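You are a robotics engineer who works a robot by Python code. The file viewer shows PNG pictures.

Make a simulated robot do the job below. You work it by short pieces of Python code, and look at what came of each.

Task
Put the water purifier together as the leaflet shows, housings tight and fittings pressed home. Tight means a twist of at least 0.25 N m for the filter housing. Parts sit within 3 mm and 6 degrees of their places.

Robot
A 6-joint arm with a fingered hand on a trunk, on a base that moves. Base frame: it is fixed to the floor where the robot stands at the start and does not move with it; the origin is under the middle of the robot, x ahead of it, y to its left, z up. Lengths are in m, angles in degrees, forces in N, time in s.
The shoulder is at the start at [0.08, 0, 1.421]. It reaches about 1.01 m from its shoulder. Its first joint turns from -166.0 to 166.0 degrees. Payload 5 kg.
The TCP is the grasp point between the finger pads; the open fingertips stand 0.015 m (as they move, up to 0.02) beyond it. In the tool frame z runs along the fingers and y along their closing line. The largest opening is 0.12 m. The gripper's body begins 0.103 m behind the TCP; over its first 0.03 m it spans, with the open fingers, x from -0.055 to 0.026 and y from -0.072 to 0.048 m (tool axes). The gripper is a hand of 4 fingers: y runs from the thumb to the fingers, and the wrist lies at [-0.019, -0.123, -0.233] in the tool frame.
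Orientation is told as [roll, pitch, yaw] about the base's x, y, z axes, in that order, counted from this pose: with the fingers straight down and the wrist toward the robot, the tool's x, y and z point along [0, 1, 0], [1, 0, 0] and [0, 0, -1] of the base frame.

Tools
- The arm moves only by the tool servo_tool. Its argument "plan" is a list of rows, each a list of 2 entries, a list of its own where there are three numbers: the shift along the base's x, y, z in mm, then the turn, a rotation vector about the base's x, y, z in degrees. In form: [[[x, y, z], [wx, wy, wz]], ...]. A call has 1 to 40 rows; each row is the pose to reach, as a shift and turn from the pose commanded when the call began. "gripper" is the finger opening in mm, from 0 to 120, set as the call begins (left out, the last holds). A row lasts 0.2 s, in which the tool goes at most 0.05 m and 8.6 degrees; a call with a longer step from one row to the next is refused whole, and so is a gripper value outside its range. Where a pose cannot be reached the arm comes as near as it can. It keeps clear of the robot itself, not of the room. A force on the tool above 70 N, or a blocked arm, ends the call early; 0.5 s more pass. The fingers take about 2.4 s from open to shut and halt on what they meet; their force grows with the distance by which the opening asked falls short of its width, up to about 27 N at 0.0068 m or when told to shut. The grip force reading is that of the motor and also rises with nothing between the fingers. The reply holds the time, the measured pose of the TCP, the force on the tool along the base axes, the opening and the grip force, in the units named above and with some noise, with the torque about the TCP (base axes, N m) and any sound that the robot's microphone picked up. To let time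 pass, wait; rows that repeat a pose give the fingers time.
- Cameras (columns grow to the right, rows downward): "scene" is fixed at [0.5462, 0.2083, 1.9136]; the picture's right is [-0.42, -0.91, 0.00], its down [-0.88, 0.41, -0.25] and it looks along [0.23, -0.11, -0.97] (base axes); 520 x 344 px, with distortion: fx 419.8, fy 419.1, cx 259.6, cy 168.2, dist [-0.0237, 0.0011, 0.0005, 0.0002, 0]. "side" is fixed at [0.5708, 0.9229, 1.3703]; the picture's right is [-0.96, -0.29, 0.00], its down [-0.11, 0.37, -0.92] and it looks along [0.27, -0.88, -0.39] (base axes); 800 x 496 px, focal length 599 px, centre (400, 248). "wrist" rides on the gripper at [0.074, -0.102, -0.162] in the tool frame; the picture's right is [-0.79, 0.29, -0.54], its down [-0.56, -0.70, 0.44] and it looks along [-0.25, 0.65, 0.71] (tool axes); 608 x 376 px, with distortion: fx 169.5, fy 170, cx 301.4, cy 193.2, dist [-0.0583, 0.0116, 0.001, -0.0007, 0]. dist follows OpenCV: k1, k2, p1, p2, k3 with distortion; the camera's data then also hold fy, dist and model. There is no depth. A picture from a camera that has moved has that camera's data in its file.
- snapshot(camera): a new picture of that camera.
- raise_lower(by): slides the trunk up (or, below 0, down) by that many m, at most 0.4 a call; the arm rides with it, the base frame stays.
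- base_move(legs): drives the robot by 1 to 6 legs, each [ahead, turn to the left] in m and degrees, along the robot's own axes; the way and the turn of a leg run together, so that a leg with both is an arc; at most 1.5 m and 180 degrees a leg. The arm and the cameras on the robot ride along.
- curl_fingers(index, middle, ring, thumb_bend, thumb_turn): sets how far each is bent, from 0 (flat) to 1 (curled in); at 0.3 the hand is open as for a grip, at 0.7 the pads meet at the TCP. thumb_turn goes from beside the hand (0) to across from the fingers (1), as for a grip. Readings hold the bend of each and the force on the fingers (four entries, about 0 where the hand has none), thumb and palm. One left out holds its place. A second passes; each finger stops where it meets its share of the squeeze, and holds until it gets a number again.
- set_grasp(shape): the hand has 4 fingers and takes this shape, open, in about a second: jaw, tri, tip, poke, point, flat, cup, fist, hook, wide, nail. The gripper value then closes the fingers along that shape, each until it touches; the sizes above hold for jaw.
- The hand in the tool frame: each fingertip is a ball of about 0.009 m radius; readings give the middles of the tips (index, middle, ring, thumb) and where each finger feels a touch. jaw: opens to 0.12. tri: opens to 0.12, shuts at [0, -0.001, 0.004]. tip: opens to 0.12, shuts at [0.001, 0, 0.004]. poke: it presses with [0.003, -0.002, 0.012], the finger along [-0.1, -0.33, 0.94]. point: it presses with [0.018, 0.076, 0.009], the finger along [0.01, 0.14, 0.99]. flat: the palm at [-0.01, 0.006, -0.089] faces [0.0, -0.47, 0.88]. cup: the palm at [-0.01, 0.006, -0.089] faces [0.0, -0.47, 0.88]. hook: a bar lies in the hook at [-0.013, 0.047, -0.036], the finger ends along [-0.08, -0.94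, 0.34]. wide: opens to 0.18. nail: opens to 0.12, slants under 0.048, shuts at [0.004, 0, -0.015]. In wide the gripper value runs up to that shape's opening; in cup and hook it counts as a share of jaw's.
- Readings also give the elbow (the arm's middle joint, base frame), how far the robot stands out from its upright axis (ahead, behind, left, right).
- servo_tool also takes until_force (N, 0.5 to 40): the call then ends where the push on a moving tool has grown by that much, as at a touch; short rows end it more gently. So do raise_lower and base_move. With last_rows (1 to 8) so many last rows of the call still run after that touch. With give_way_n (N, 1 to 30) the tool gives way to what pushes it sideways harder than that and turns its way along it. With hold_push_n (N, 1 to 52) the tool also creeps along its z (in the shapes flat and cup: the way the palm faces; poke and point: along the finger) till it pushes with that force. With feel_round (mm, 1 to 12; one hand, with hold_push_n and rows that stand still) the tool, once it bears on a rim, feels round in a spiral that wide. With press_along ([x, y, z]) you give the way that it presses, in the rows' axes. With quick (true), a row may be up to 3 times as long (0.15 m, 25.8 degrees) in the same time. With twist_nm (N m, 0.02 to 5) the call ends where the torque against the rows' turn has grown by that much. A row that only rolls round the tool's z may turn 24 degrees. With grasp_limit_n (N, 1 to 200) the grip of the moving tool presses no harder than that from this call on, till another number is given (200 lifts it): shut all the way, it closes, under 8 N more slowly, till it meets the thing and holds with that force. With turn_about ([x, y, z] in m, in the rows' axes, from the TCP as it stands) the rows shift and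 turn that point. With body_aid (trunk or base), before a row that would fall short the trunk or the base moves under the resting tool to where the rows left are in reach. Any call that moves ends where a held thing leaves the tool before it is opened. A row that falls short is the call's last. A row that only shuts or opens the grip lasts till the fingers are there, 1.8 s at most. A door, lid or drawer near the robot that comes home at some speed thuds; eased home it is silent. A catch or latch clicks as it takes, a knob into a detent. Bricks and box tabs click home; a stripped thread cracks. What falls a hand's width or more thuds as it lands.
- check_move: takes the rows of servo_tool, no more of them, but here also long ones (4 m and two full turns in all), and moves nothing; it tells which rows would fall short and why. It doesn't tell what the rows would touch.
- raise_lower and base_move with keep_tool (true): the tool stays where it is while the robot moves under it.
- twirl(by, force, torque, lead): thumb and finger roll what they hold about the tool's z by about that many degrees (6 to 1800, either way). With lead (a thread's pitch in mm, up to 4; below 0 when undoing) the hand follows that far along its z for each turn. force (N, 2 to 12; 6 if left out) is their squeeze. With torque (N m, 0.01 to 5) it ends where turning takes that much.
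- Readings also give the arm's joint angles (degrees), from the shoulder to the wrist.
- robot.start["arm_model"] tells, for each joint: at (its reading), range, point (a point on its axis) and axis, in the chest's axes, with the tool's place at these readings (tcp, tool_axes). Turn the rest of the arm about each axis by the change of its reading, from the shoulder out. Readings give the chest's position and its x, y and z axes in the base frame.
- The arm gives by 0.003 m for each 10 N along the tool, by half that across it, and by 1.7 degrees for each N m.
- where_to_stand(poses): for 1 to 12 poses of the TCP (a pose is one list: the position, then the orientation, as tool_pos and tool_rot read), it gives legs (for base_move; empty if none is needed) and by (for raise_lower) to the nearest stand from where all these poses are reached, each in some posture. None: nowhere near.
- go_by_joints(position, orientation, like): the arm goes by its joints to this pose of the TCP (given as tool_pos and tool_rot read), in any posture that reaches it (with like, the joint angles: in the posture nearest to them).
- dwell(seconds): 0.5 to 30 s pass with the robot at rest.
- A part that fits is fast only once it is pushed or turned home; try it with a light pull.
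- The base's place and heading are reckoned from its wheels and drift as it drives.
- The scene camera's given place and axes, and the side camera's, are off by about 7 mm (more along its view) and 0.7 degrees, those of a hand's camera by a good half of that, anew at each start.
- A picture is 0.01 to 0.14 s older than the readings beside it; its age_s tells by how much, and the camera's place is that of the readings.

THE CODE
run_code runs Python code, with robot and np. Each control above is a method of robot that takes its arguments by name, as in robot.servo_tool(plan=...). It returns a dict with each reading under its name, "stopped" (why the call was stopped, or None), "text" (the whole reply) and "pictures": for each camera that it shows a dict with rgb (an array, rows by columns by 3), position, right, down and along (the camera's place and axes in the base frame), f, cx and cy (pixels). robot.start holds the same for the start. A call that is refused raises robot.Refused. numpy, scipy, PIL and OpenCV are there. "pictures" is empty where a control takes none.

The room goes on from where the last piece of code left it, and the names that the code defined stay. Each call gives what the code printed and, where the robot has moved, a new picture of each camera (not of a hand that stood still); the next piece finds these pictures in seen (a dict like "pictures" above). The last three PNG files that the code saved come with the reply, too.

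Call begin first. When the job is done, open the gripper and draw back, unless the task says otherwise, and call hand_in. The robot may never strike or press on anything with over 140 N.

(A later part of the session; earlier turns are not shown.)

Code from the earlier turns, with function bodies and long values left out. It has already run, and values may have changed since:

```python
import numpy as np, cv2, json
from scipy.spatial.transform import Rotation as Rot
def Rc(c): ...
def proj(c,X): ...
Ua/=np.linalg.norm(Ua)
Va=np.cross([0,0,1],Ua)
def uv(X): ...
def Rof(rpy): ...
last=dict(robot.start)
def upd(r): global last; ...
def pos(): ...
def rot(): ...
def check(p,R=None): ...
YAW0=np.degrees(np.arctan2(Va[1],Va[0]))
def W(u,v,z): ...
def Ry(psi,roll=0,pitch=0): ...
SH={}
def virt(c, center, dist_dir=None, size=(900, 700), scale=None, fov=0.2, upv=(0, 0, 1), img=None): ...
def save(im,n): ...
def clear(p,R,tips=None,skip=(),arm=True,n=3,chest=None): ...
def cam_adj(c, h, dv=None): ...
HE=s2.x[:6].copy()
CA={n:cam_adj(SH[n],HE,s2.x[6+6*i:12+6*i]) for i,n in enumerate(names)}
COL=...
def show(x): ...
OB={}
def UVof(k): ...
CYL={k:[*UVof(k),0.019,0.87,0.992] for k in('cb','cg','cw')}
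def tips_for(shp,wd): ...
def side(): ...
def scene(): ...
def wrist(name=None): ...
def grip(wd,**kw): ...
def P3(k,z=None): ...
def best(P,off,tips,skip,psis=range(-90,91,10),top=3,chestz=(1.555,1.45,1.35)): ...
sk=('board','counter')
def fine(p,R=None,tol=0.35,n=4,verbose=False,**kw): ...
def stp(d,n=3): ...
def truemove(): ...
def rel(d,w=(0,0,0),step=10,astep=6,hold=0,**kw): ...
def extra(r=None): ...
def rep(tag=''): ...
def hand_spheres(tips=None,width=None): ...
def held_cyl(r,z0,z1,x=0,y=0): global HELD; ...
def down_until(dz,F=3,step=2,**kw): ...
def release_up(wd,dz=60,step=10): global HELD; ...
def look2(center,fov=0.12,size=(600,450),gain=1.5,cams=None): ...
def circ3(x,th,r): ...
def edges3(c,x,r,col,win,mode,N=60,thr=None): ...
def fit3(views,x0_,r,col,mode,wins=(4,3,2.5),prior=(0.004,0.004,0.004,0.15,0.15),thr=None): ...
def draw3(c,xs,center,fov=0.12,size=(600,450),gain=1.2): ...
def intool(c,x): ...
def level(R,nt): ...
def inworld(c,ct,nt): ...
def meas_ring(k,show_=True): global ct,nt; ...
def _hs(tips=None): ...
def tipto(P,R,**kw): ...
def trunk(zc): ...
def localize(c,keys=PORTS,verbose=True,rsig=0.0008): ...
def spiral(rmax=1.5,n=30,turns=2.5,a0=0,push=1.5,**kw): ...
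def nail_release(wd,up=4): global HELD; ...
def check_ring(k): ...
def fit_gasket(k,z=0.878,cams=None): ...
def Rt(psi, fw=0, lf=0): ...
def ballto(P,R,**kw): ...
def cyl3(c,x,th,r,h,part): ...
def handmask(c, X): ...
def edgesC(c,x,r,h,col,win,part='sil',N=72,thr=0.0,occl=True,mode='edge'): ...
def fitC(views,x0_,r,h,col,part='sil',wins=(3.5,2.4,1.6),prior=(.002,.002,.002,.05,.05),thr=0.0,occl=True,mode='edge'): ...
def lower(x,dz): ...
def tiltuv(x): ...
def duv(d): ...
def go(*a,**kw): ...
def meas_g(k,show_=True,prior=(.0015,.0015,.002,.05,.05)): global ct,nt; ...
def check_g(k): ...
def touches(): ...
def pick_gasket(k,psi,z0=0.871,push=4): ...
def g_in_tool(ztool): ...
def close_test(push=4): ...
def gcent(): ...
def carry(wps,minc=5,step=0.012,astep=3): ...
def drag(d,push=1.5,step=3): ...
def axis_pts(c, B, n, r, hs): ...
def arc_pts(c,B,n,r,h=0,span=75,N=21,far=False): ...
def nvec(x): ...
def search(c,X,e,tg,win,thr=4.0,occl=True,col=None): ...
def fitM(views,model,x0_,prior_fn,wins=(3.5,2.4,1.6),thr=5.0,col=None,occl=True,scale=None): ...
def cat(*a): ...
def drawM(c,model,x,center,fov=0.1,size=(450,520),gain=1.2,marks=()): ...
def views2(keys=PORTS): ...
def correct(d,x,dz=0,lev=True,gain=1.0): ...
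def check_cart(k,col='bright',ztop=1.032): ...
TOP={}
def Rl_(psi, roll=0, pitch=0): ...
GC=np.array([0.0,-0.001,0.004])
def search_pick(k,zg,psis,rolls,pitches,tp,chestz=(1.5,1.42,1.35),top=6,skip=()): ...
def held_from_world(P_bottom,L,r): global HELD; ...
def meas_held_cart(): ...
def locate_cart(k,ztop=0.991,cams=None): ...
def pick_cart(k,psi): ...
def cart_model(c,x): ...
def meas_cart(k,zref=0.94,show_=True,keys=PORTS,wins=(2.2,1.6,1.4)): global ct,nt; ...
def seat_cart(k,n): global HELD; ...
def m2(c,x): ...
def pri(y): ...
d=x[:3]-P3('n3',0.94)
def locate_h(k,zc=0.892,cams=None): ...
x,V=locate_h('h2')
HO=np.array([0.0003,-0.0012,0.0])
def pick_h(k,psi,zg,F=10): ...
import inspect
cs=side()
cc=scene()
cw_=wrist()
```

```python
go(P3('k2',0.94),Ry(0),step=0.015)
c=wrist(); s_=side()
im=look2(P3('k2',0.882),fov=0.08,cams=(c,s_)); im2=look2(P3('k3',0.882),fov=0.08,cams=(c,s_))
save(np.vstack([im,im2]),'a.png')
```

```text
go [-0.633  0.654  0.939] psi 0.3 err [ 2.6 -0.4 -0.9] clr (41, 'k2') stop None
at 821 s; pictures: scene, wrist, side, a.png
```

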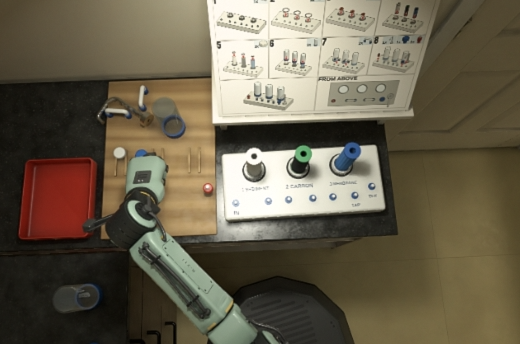

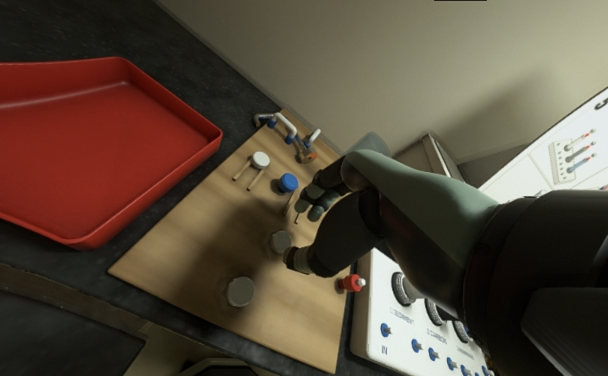

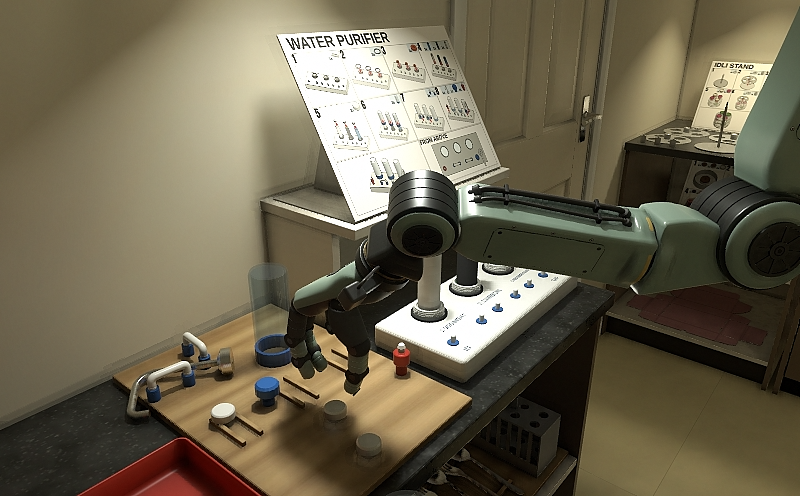

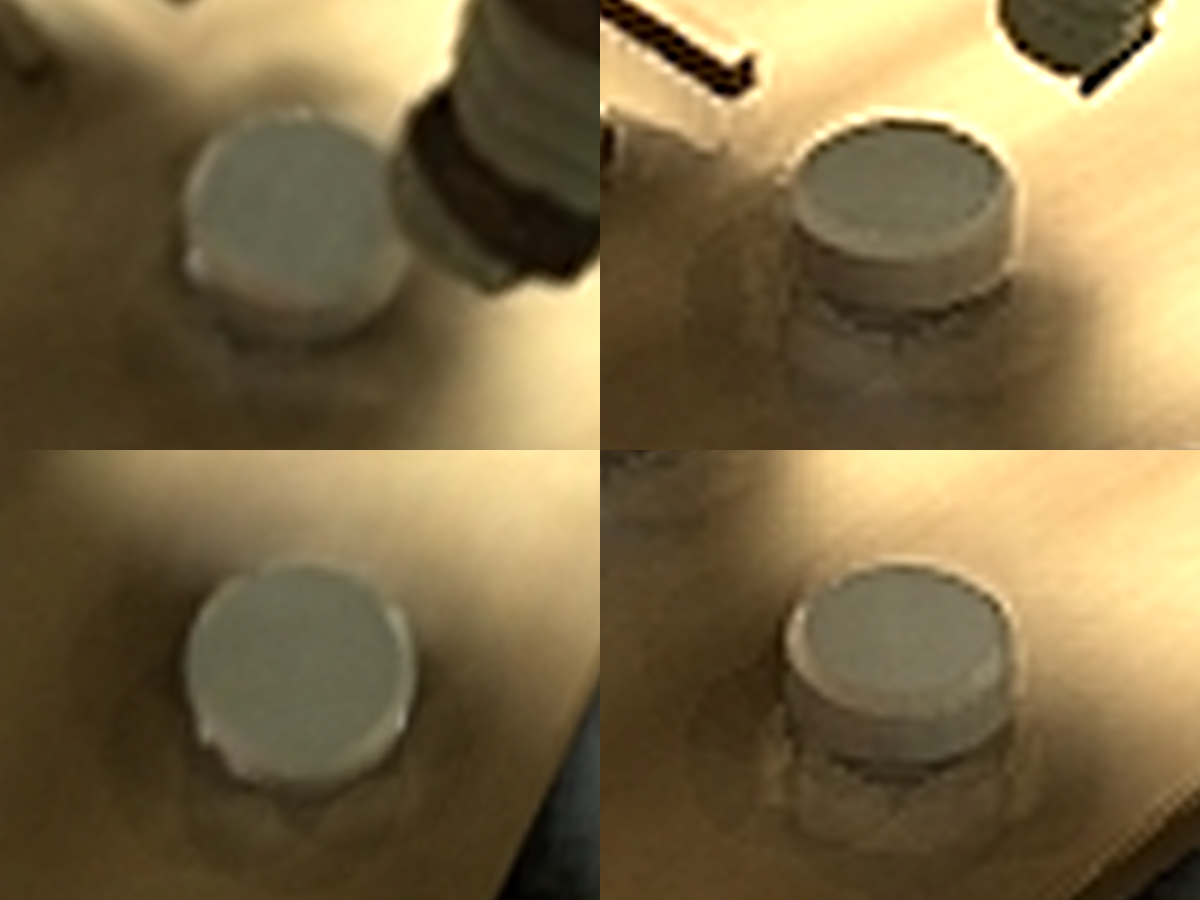

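```python
cs['tp'],cs['tR']=cw_['tp'],cw_['tR']
for k in ('k1','k2','k3'):
    x,e,n=fitC([cw_,cs],np.r_[P3(k,0.888),0,0],0.015,0.009,'white',prior=(.003,.003,.002,.02,.02),thr=0.02); print(k,show(x),e,n, np.round(np.array(UVof(k))*1000,1))
print(COL.keys())
CO=np.array([0.0002,0.0006,0])
R=Ry(0); p=P3('k2',0)-R@CO
go(p+[0,0,0.915],R,skip=('k2',),step=0.008,hold=1)
c=wrist(); s_=side(); s_['tp'],s_['tR']=c['tp'],c['tR']
x=np.r_[P3('k2',0.888),0,0]
save(np.hstack([draw3(v,[(x,0.015),(lower(x,0.009),0.015)],P3('k2',0.888),fov=0.1,gain=2) for v in (c,s_)]),'a.png')
print(intool(c,x))
```

```text
k1 [-726.   759.9  887.5   -0.5   55.5] 0.23 [72, 66] [-725.9  758.6]
k2 [-632.5  651.6  888.    -5.9   28.5] 0.21 [72, 51] [-632.4  651. ]
k3 [-654.4  575.3  888.3   53.8   29. ] 0.19 [72, 55] [-654.   574.4]
dict_keys(['orange', 'blue', 'green', 'red', 'bright', 'dark', 'white', 'whiteB', 'blue2'])
go [-0.63   0.649  0.914] psi -0.2 err [-1.6 -1.2 -1.2] clr (29, 'railc') stop None
(array([0.002 , 0.0018, 0.0258]), array([-0.0017, -0.007 , -1.    ]))
at 822 s; pictures: scene, wrist, side, a.png
```

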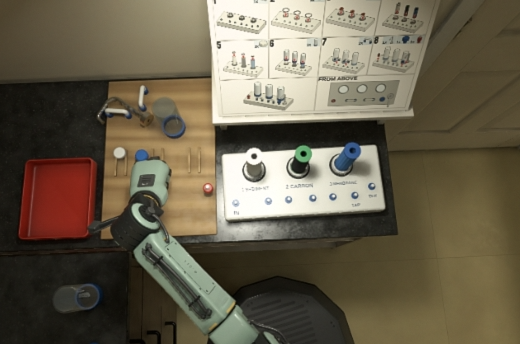

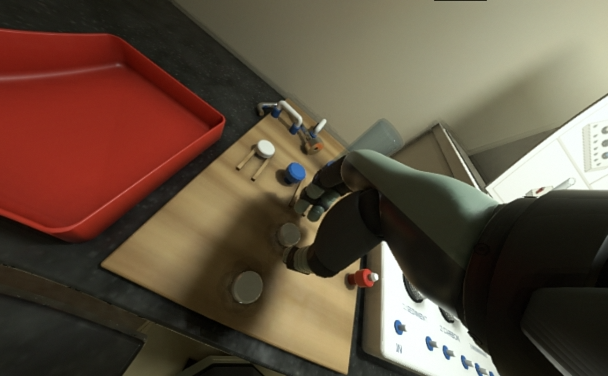

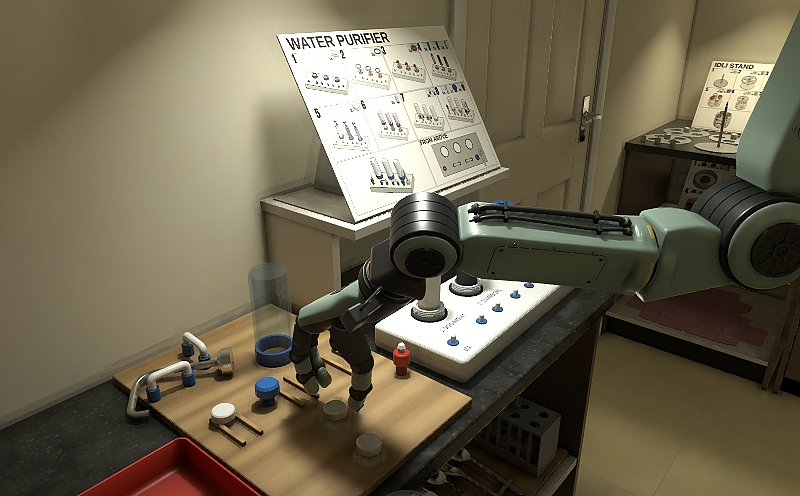

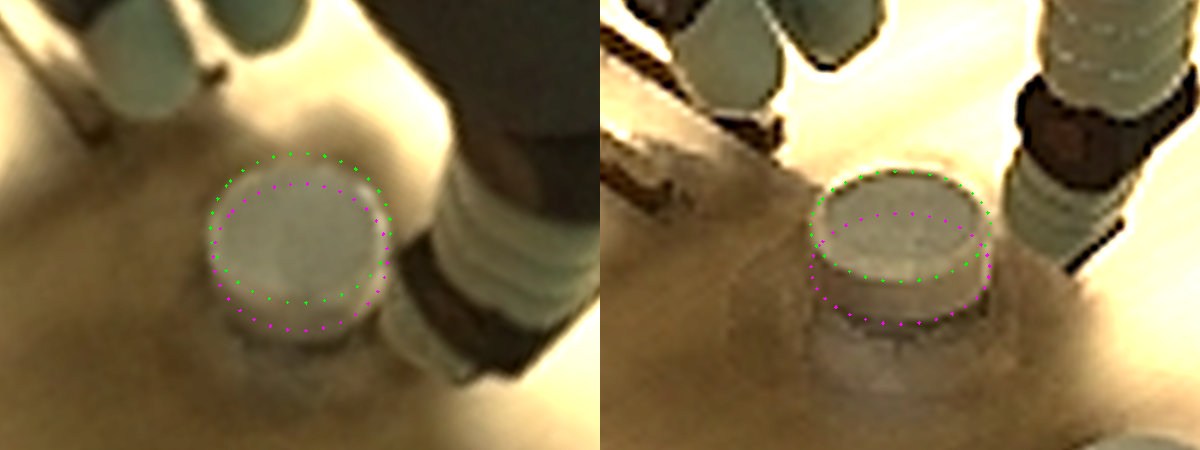

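```python
d=rot()@np.array([0.0016,0.0005,0]); d[2]=0.8888-pos()[2]
rel(d*1000,step=4,until_force=2.5,hold=1); rep()
grip(36); rep()
grip(10,grasp_limit_n=4); rep()
print(last['fingertips'])
c=wrist(); s_=side(); s_['tp'],s_['tR']=c['tp'],c['tR']
save(np.hstack([draw3(v,[(x,0.015),(lower(x,0.009),0.015)],P3('k2',0.888),fov=0.1,gain=2) for v in (c,s_)]),'a.png')
```

```text
uvz [-0.632, 0.651, 0.891] psi -0.2 rp [-0.1, 0.4] F [0.2, 0.7, 0.0] T [-0.01, -0.03, -0.01] w 0.0471 g 0.0 ff [0.0, 0.0, 0.0, 0.0, 0.0, 0.0] []
 uvz [-0.632, 0.65, 0.891] psi -0.2 rp [-0.1, 0.4] F [0.14, -0.16, -0.06] T [-0.01, 0.01, -0.03] w 0.0352 g 0.0 ff [0.0, 0.0, 0.1, 0.1, 0.0, 0.1] []
 uvz [-0.631, 0.65, 0.89] psi -0.2 rp [-0.1, 0.4] F [0.11, 0.04, 0.28] T [0.01, 0.0, 0.03] w 0.0227 g 4.0 ff [2.7, 1.9, 0.0, 0.1, 4.0, 0.0] ['touch: [[0.0079, 0.0142, 0.0057], [-0.0067, 0.0142, 0.0051], -, [0.0007, -0.0134, 0.0024]]']
[[0.0109, 0.0201, 0.0051], [-0.0113, 0.0205, 0.0052], [-0.0333, -0.0076, -0.071], [0.0, -0.0217, 0.004]]
at 826 s; pictures: scene, wrist, side, a.png
```

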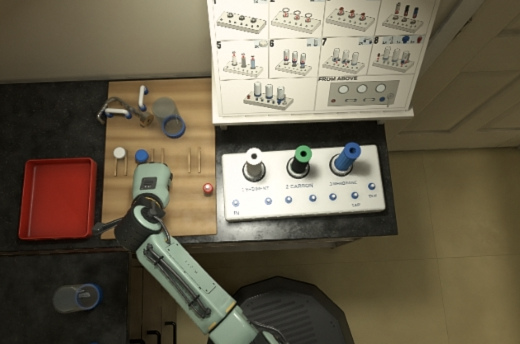

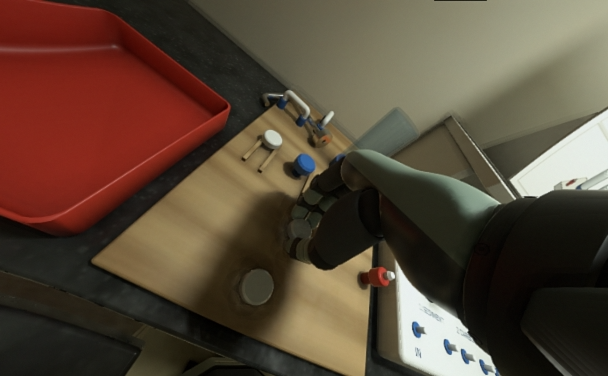

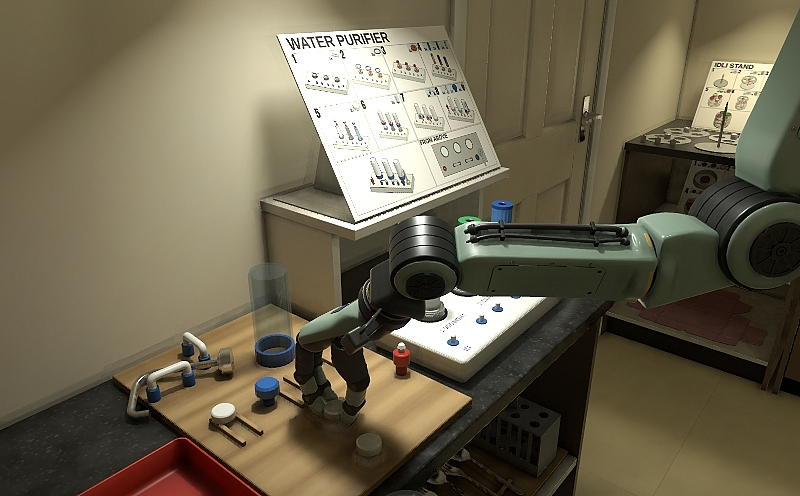

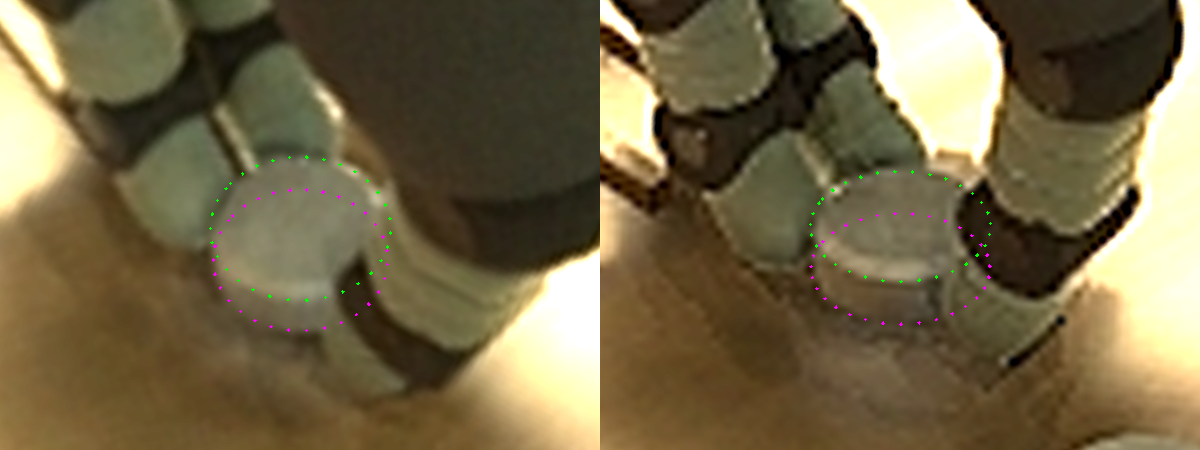

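```python
del CYL['k2']; held_cyl(0.015,0.002,0.02)
rel([0,0,20],step=4); rep()
go(W(-0.60,0.64,1.09),Ry(-20),step=0.015,astep=3); rep()
c=wrist(); s_=side(); s_['tp'],s_['tR']=c['tp'],c['tR']
save(look2(pos()-[0,0,0.006],fov=0.09,cams=(c,s_),gain=1.4),'a.png')
```

```text
uvz [-0.631, 0.649, 0.91] psi -0.2 rp [0.0, 0.4] F [0.2, 0.1, -0.3] T [0.05, 0.0, -0.01] w 0.0227 g 4.4 ff [2.6, 1.9, 0.1, 0.1, 4.1, 0.0] ['touch: [[0.0079, 0.0139, 0.0049], [-0.0064, 0.0143, 0.005], -, [0.0014, -0.014, 0.0036]]']
go [-0.602  0.64   1.091] psi -19.9 err [0.9 1.3 1.3] clr (20, 'board') stop None
 uvz [-0.602, 0.64, 1.091] psi -19.9 rp [0.5, -0.3] F [-0.2, -0.3, 0.6] T [0.0, 0.0, 0.0] w 0.0227 g 4.3 ff [2.5, 1.9, 0.0, 0.0, 4.1, 0.1] ['touch: [[0.0076, 0.0137, 0.0047], [-0.0077, 0.0143, 0.0059], -, [0.0012, -0.0141, 0.0029]]']
at 830 s; pictures: scene, wrist, side, a.png
```

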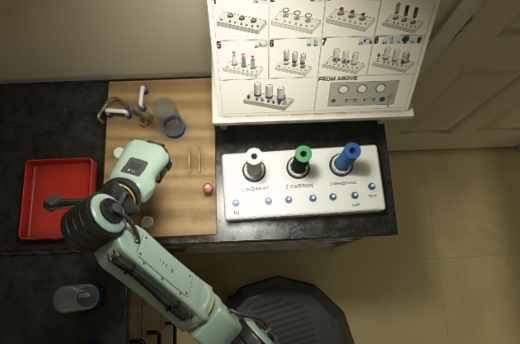

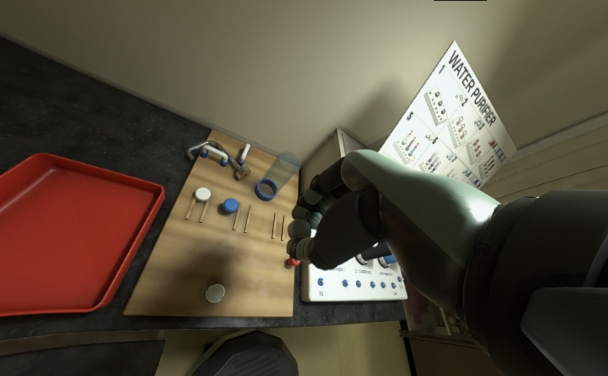

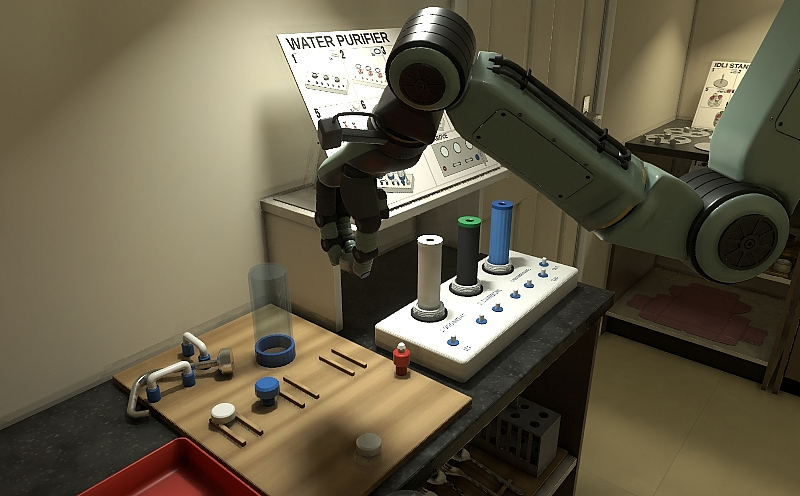

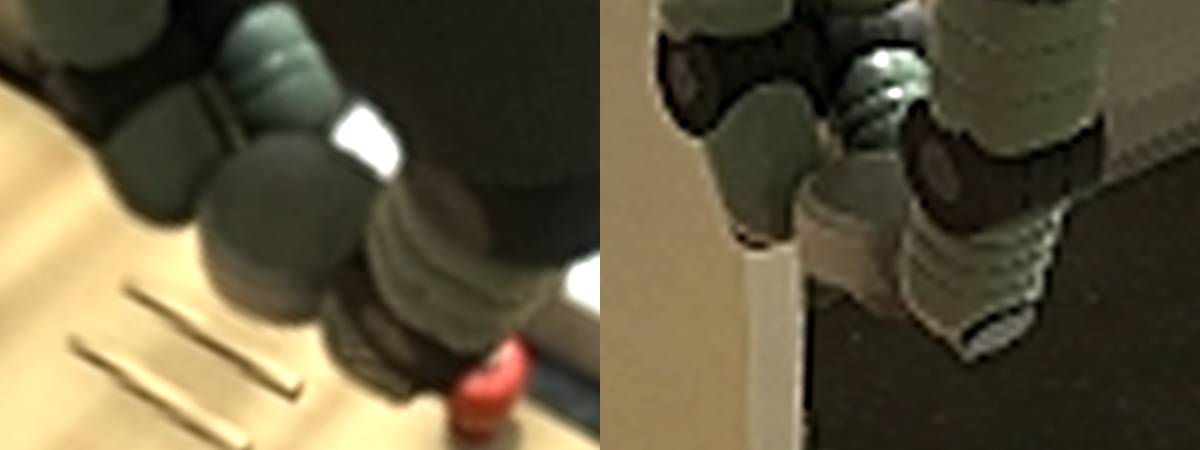

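```python
p=W(-0.72,0.56,1.20); R=Rl_(35,-12,0)
print(check(p,R),clear(p,R))
go(p,R,step=0.02,astep=4); rep()
c=wrist(); s_=side(); s_['tp'],s_['tR']=c['tp'],c['tR']
save(look2(pos()-[0,0,0.006],fov=0.08,cams=(c,s_),gain=1.8),'a.png')
```

```text
every row is in reach
fingertips at the last pose, as now bent (base frame): [[0.803, 0.478, 1.196], [0.808, 0.457, 1.192], [0.791, 0.414, 1.265], [0.765, 0.457, 1.195]] ([(216, 'h1'), (281, 'tray'), (286, 'h2')], ([-29.0, 18.0, 0.0, 126.0, 6.0, -105.0, 14.0], 0.0))
go [-0.72   0.56   1.198] psi 34.8 err [ 0.6  0.2 -2. ] clr (126, 'shelf') stop None
 uvz [-0.72, 0.56, 1.198] psi 34.8 rp [11.8, 0.2] F [-0.1, -0.3, -0.5] T [-0.02, -0.01, -0.02] w 0.0239 g 3.8 ff [2.6, 1.8, 0.1, 0.0, 4.4, 0.0] ['touch: [[0.0081, 0.0139, 0.0046], [-0.0074, 0.014, 0.005], -, [0.001, -0.013, 0.0028]]']
at 834 s; pictures: scene, wrist, side, a.png
```

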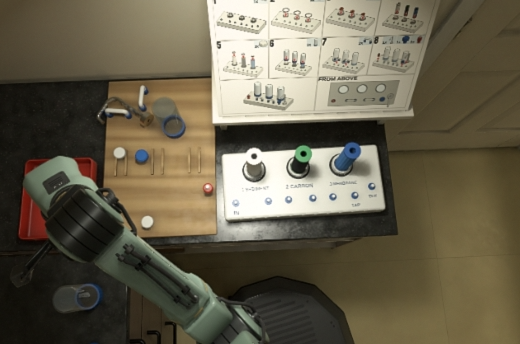

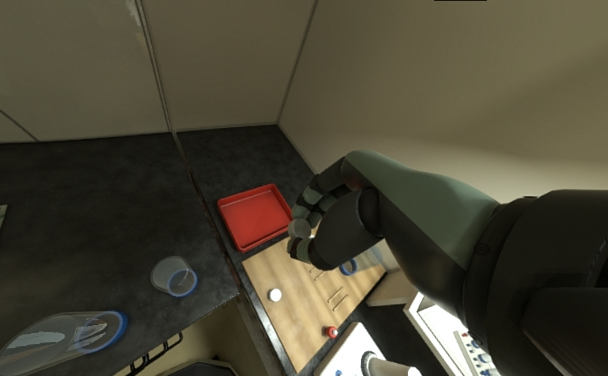

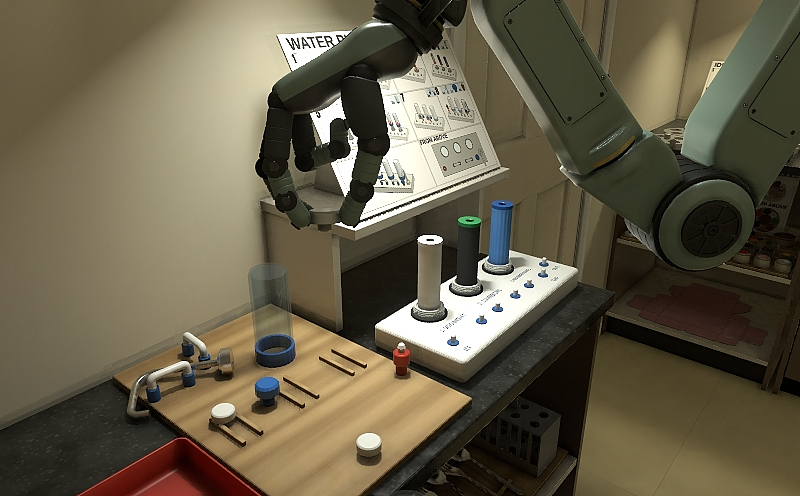

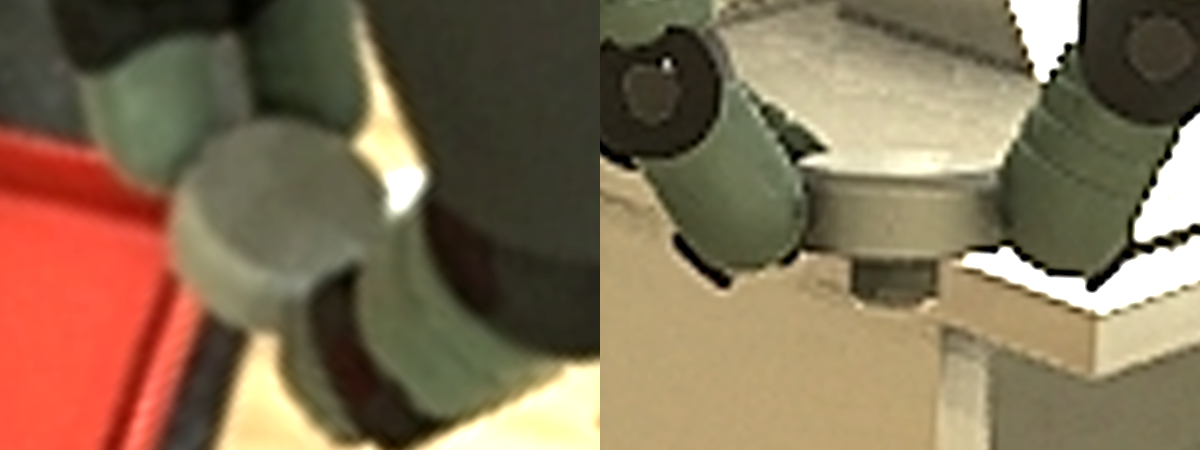

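```python
def capmodel(c,x):
    # x: head-bottom centre, tilt
    n=nvec(x); B=x[:3]
    parts=[arc_pts(c,B,n,0.015,0,span=80,N=25)]
    if abs((c['position']-B)@n)/np.linalg.norm(c['position']-B)<0.3:
        parts+= [axis_pts(c,B,n,0.0056,np.linspace(-0.0055,-0.0025,4)),arc_pts(c,B,n,0.0048,-0.008,span=60,N=7)]
    else:
        parts+=[arc_pts(c,B,n,0.0145,0.0095,span=80,N=25,far=True)]
    return cat(*parts)
ct=np.array([0.0005,0.0006,0.0105]); nt=np.array([0,0,-1.])
x0=inworld(c,ct,nt)
x,e,n=fitM([c,s_],capmodel,x0,lambda y:(y-x0)/np.array([.002,.002,.002,.05,.05]),occl=False); print(e,n,intool(c,x))
save(np.hstack([drawM(v,capmodel,x,x[:3],fov=0.08) for v in (c,s_)]),'a.png')
```

```text
0.33 [43, 38] (array([ 0.0025, -0.0003,  0.0085]), array([-0.0643,  0.0534, -0.9965]))
at 834 s; pictures: a.png
```

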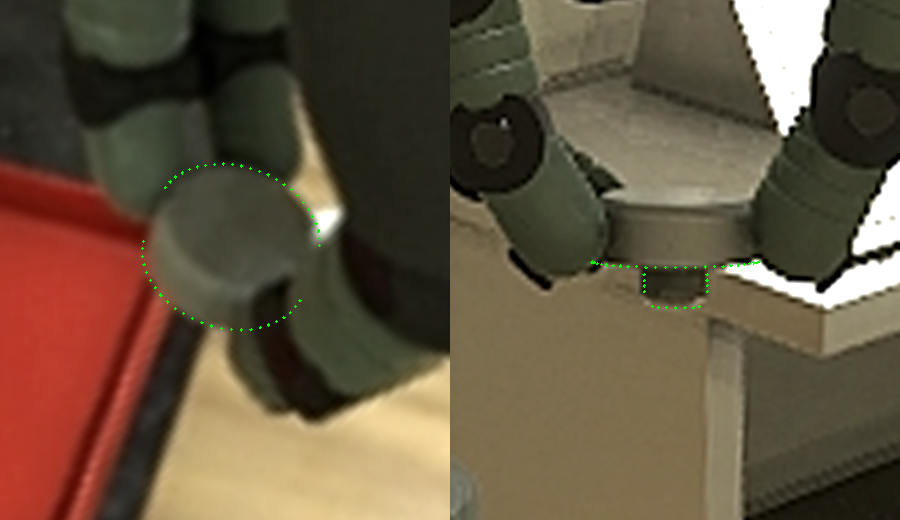

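```python
ct=np.array([0.0003,0.001,0.0105]); nt=np.array([0,0,-1.])
for k in ('n1','n2','n3'):
    for psi in (-30,-40,-50,-60):
        R=Ry(psi); p=np.r_[TOP[k][:2],1.033]-R@ct
        print(k,psi,clear(p,R,skip=('cw','cg','cb')),clear(p+[0,0,0.035],R,skip=('cw','cg','cb'))[0])
PSI=-45; R=Ry(PSI)
carry([(W(-0.56,0.60,1.11),Ry(-30)),(W(-0.20,0.62,1.10),R),(np.r_[TOP['n3'][:2],1.033+0.03]-R@ct,R)],step=0.02,astep=4)
c,s_=views2()
save(look2(TOP['n3'][:3]+[0,0,0.012],fov=0.11,cams=(c,s_),gain=1.4),'a.png')
```

```text
n1 -30 ([(19, 'shelf'), (30, 'leaf'), (84, 'sn1')], ([-1.0, 3.0, 0.0, 116.0, -25.0, -91.0, 38.0], 0.0)) [(33, 'shelf'), (44, 'leaf'), (115, 'legL')]
n1 -40 ([(21, 'shelf'), (32, 'leaf'), (84, 'sn1')], ([-4.0, 5.0, 0.0, 114.0, -30.0, -96.0, 47.0], 0.0)) [(34, 'shelf'), (45, 'leaf'), (118, 'legL')]
n1 -50 ([(25, 'shelf'), (36, 'leaf'), (84, 'sn1')], ([-6.0, 7.0, 0.0, 111.0, -35.0, -101.0, 57.0], 0.0)) [(36, 'shelf'), (47, 'leaf'), (119, 'sn1')]
n1 -60 ([(29, 'shelf'), (40, 'leaf'), (84, 'sn1')], ([-7.0, 10.0, 0.0, 108.0, -38.0, -106.0, 65.0], 0.0)) [(39, 'shelf'), (50, 'leaf'), (119, 'sn1')]
n2 -30 ([(21, 'shelf'), (32, 'leaf'), (84, 'sn2')], ([16.0, 1.0, 0.0, 119.0, -16.0, -86.0, 24.0], 0.0)) [(35, 'shelf'), (46, 'leaf'), (119, 'sn2')]
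n2 -40 ([(23, 'shelf'), (34, 'leaf'), (84, 'sn2')], ([12.0, 2.0, 0.0, 117.0, -23.0, -90.0, 34.0], 0.0)) [(36, 'shelf'), (47, 'leaf'), (119, 'sn2')]
n2 -50 ([(26, 'shelf'), (38, 'leaf'), (84, 'sn2')], ([10.0, 4.0, 0.0, 115.0, -29.0, -94.0, 44.0], 0.0)) [(38, 'shelf'), (49, 'leaf'), (119, 'sn2')]
n2 -60 ([(31, 'shelf'), (42, 'leaf'), (84, 'sn2')], ([8.0, 6.0, 0.0, 112.0, -34.0, -99.0, 54.0], 0.0)) [(41, 'shelf'), (52, 'leaf'), (119, 'sn2')]
n3 -30 ([(20, 'shelf'), (31, 'leaf'), (84, 'legR')], ([32.0, 4.0, 0.0, 115.0, -6.0, -83.0, 9.0], 0.0)) [(35, 'shelf'), (46, 'leaf'), (100, 'legR')]
n3 -40 ([(22, 'shelf'), (33, 'leaf'), (84, 'sn3')], ([29.0, 4.0, 0.0, 115.0, -14.0, -85.0, 21.0], 0.0)) [(36, 'shelf'), (47, 'leaf'), (100, 'legR')]
n3 -50 ([(26, 'shelf'), (37, 'leaf'), (84, 'sn3')], ([26.0, 6.0, 0.0, 113.0, -21.0, -88.0, 32.0], 0.0)) [(38, 'shelf'), (48, 'leaf'), (102, 'legR')]
n3 -60 ([(31, 'shelf'), (42, 'leaf'), (84, 'sn3')], ([24.0, 7.0, 0.0, 111.0, -27.0, -92.0, 42.0], 0.0)) [(40, 'shelf'), (51, 'leaf'), (101, 'legR')]
[-0.559  0.601  1.112] 0.0239 [2.6, 1.6, 0.1, 0.0, 4.0, 0.1] ['touch: [[0.0073, 0.014, 0.0051], [-0.0074, 0.0142, 0.0054], -, [0.0016, -0.0145, 0.0027]]']
[-0.2    0.619  1.1  ] 0.0231 [2.6, 1.8, 0.0, 0.1, 3.9, 0.0] ['touch: [[0.0074, 0.0146, 0.0058], [-0.0069, 0.0136, 0.0046], -, [0.0001, -0.0138, 0.0029]]']
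[-0.159  0.682  1.074] 0.0231 [2.7, 1.8, 0.0, 0.0, 3.9, 0.0] ['touch: [[0.008, 0.0144, 0.004], [-0.0074, 0.0133, 0.0043], -, [0.0012, -0.0144, 0.0032]]']
  loc [ 0.02 -1.48  1.24] [ 0.   -0.    0.01] ['p1', 'p2', 'p3', 'p4', 'tap', 'out'] 0.16
at 843 s; pictures: scene, wrist, side, a.png
```

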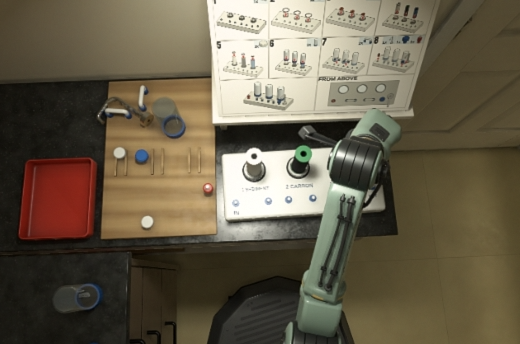

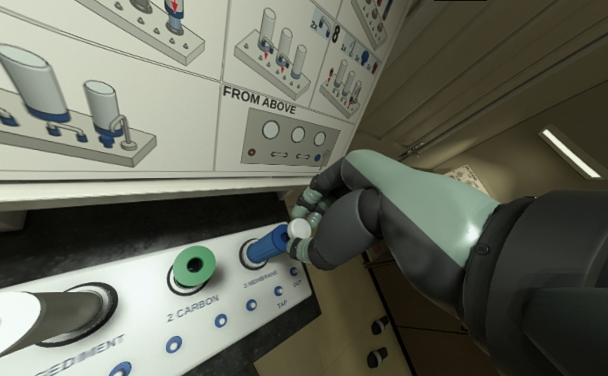

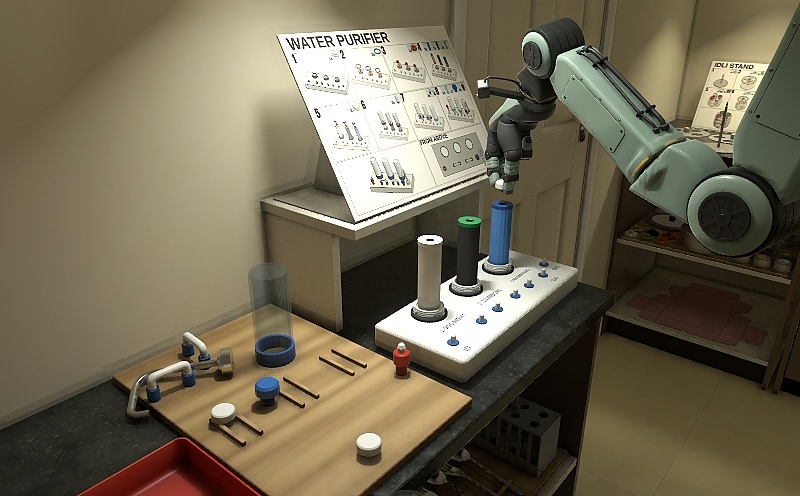

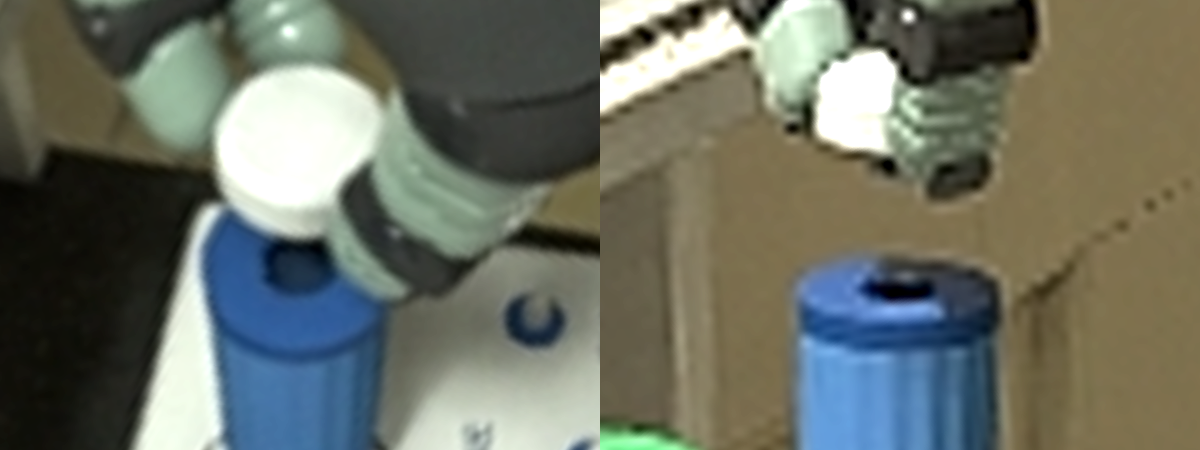

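```python
def capm(c,x,r=0.0143):
    n=nvec(x); B=x[:3]
    return cat(arc_pts(c,B,n,r,0.0003,span=85,N=31),arc_pts(c,B,n,r-0.0005,0.0095,span=85,N=31,far=True))
def capfit(c,draw=False,zs=.0004):
    x0=inworld(c,ct,nt)
    x,e,n=fitM([c],capm,x0,lambda y:(y-x0)/np.array([.002,.002,zs,.01,.01]),col='bright',thr=8); print(' cap',e,n,np.round(intool(c,x)[0]*1000,1)); return x
def topm(c,x,r=0.019):
    n=nvec(x); B=x[:3]
    return cat(arc_pts(c,B,n,0.0064,0,span=85,N=15),arc_pts(c,B,n,0.0064,0,span=85,N=15,far=True),axis_pts(c,B,n,0.018,np.linspace(-0.05,-0.012,10)),arc_pts(c,B,n,r,0,span=80,N=25))
xc=capfit(c)
x0=np.r_[TOP['n3'][:3],0,0]
xt,e,n=fitM([c,s_],topm,x0,lambda y:(y-x0)/np.array([.002,.002,.001,.02,.02]),wins=(2.4,1.6)); print(show(xt),e,n,show(x0))
print(show(xc),duv(xc[:3]-xt[:3]))
save(np.vstack([np.hstack([drawM(v,capm,xc,xt[:3]+[0,0,0.005],fov=0.09) for v in (c,s_)]),np.hstack([drawM(v,topm,xt,xt[:3]+[0,0,0.005],fov=0.09) for v in (c,s_)])]),'a.png')
```

```text
cap 0.19 [41] [ 3.  -4.  10.4]
[-163.8  682.3 1033.2    2.5    6.2] 0.17 [73, 59] [-162.   682.5 1033.1    0.     0. ]
[-163.1  681.9 1065.1    0.4    3.7] [ 0.8 -0.4 31.9]
at 843 s; pictures: a.png
```

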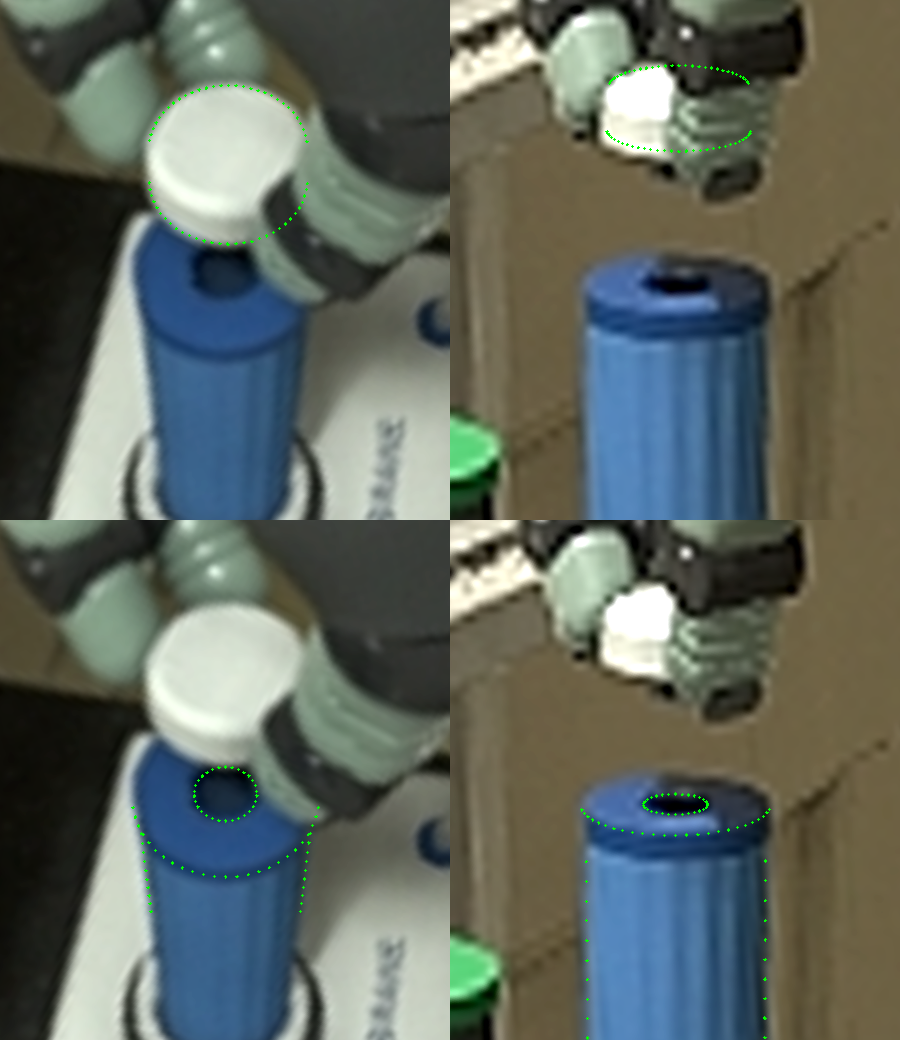

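```python
print(HE)
print(uv(c['tp'])*1000, c['tR'].T@(c['position']-c['tp']))
c,s_=views2(); print(uv(c['tp'])*1000, c['tR'].T@(c['position']-c['tp']),uv(pos())); xc=capfit(c); print(last['fingertips'])
vc=virt(c,xc[:3],size=(700,600),fov=0.1); im=vc['rgb'].copy()
for t in np.array(last['fingertips'])[[0,1,3]]:
    X=c['tp']+c['tR']@t; p=proj(vc,X)[0]; r=0.009*vc['f']/np.linalg.norm(X-c['position']); cv2.circle(im,(int(p[0]),int(p[1])),int(r),(0,255,0),1)
vs=virt(s_,xc[:3],size=(700,600),fov=0.1); im2=vs['rgb'].copy()
for t in np.array(last['fingertips'])[[0,1,3]]:
    X=c['tp']+c['tR']@t; p=proj(vs,X)[0]; r=0.009*vs['f']/np.linalg.norm(X-s_['position']); cv2.circle(im2,(int(p[0]),int(p[1])),int(r),(0,255,0),1)
save(np.hstack([im,im2]),'a.png')
```

```text
[ 0.0018 -0.0038 -0.0043 -0.0027  0.0026 -0.0066]
[-158.  683. 1075.] [ 0.0767 -0.1081 -0.1638]
  loc [ 0.03 -1.49  1.31] [ 0.   -0.    0.01] ['p1', 'p2', 'p3', 'p4', 'tap', 'out'] 0.16
[-158.  683. 1076.] [ 0.0767 -0.1081 -0.1638] [-0.159  0.682  1.074]
 cap 0.19 [41] [ 3.  -4.  10.4]
[[0.011, 0.0205, 0.0055], [-0.011, 0.0205, 0.0042], [-0.0329, -0.0068, -0.0735], [0.0001, -0.022, 0.0034]]
at 843 s; pictures: a.png
```

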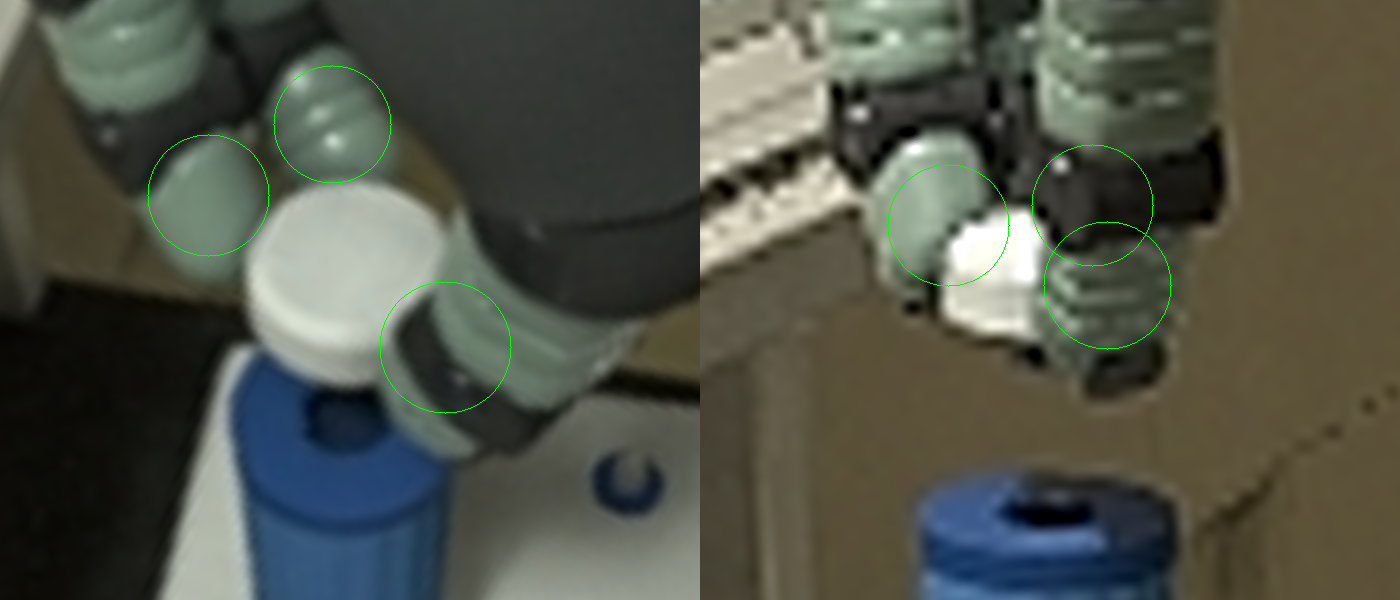

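```python
r=robot.snapshot(camera='wrist'); print([k for k in r]); print(r.get('tool_pos'),last['tool_pos'])
if r.get('tool_pos') is not None:
    def snap(name=None,cam='wrist'):
        r=robot.snapshot(camera=cam); c=dict(r['pictures'][cam]); c['tp']=np.array(r['tool_pos']); c['tR']=Rof(r['tool_rot'])
        if name: SH[name]=c
        return c
else:
    upd(robot.dwell(seconds=0.5))
c,s_=views2(); print(uv(c['tp'])*1000, c['tR'].T@(c['position']-c['tp']),uv(pos())); xc=capfit(c)
```

```text
['stopped', 'text', 'taken', 'pictures']
None [0.6928, -0.1036, 1.0742]
  loc [-0.13 -1.47  1.14] [-0.  0.  0.] ['p1', 'p2', 'p3', 'p4', 'tap', 'out'] 0.16
[-158.  683. 1075.] [ 0.0768 -0.1083 -0.1638] [-0.159  0.682  1.074]
 cap 0.19 [41] [ 3.1 -4.  10.4]
at 844 s; pictures: scene, wrist, side
```

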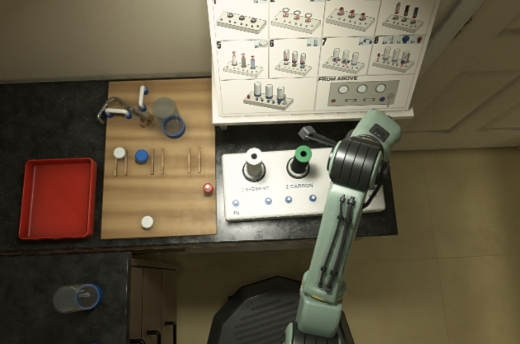

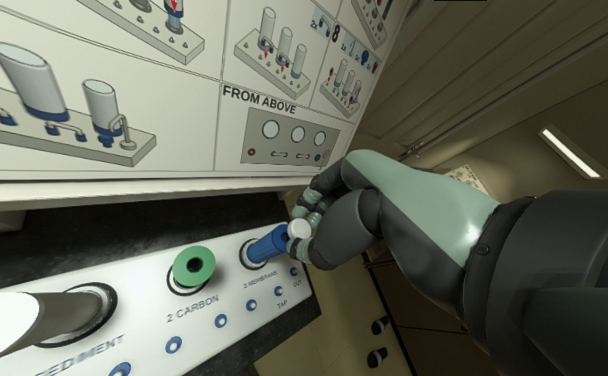

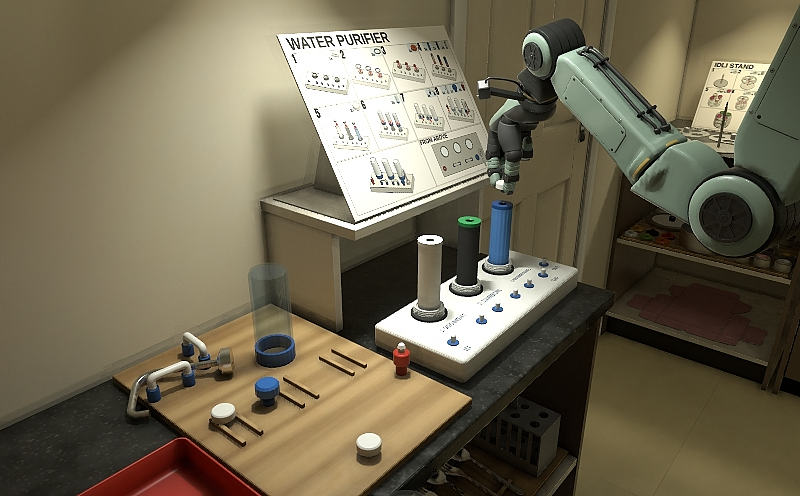

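```python
A=[];B=[]
for k,cc_ in SH.items():
    if abs(cc_.get('f',0)-169.5)<2 and 'tp' in cc_:
        A.append(cc_['tR'].T@(cc_['position']-cc_['tp'])); B.append(Rc(cc_)@cc_['tR'])
A=np.array(A); print(len(A),A.mean(0)*1000,A.std(0)*1000)
Rm=Rot.from_matrix(np.array([np.linalg.svd(b)[0]@np.linalg.svd(b)[2] for b in B])); mR=Rm.mean(); print(mR.as_matrix(),np.degrees((Rm*mR.inv()).as_rotvec().std(0)))
c0=snap(); print(c0['tR'].T@(c0['position']-c0['tp'])*1000, np.degrees((Rot.from_matrix(Rc(c0)@c0['tR'])*mR.inv()).as_rotvec())); print({k:v for k,v in c0.items() if k!='rgb'})
print(last['text'])
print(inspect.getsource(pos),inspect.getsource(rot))
```

```text
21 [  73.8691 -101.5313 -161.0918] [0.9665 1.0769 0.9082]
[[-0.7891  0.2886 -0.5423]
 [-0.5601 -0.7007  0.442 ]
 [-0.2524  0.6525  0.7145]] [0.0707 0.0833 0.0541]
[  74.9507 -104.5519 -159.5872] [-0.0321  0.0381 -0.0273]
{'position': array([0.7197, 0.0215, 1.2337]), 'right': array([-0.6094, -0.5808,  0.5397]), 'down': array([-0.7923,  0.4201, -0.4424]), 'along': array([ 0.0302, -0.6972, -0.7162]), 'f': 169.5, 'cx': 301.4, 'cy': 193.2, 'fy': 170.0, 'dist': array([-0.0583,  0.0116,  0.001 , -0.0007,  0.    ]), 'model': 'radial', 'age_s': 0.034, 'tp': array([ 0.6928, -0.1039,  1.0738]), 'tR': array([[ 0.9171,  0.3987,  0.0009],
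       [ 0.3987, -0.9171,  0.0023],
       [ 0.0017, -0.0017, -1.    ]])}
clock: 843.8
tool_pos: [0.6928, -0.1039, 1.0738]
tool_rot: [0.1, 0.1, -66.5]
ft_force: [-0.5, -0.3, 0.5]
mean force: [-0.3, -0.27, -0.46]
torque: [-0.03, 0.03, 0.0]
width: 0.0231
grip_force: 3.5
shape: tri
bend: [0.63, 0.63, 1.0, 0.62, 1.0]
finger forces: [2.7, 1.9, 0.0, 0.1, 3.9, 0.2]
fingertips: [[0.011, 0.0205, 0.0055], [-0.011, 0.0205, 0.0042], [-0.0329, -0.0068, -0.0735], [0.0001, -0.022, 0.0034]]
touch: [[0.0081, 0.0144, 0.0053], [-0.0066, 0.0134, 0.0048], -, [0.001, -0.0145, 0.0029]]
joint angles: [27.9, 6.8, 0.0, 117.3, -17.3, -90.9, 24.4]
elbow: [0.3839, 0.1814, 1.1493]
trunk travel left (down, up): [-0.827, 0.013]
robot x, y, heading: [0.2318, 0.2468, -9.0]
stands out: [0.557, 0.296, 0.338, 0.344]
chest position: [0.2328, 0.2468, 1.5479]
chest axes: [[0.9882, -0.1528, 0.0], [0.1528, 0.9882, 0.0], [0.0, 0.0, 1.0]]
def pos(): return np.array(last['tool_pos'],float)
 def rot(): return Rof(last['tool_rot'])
at 844 s; pictures: none, as the robot has not moved
```

```python
MOUNT=A.mean(0)+HE[:3]
def wrist(name=None):
    c=cam_adj(snap(),HE); tp=c['position']-c['tR']@MOUNT
    # start from the mean of the two readings, and keep camera and tool rigidly tied
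    m=0.5*(tp+c['tp']); c['position']=c['position']+m-tp; c['tp']=m
    if name: CA[name]=c
    return c
ct=np.array([0.0003,0.001,0.012])
c,s_=views2(); print(uv(c['tp'])*1000,uv(pos())); xc=capfit(c)
x0=np.r_[TOP['n3'][:3],0,0]
xt,e,n=fitM([c,s_],topm,x0,lambda y:(y-x0)/np.array([.002,.002,.001,.02,.02]),wins=(2.4,1.6)); print(show(xt),e,n)
print(show(xc),duv(xc[:3]-xt[:3]), duv(inworld(c,ct,nt)[:3]-xt[:3]))
save(np.hstack([drawM(v,capm,xc,xt[:3]+[0,0,0.02],fov=0.07) for v in (c,s_)]),'a.png')
```

```text
loc [-0.22  0.13  0.42] [-0.    0.    0.01] ['p1', 'p2', 'p3', 'p4', 'tap', 'out'] 0.19
[-161.  681. 1073.] [-0.159  0.682  1.074]
 cap 0.2 [40] [ 1.2  0.3 10.8]
[-163.6  682.5 1033.     5.8    2. ] 0.18 [67, 62]
[-161.3  682.4 1062.7    1.2   11.5] [ 2.3 -0.2 29.7] [ 3.4 -0.3 28.5]
at 844 s; pictures: a.png
```

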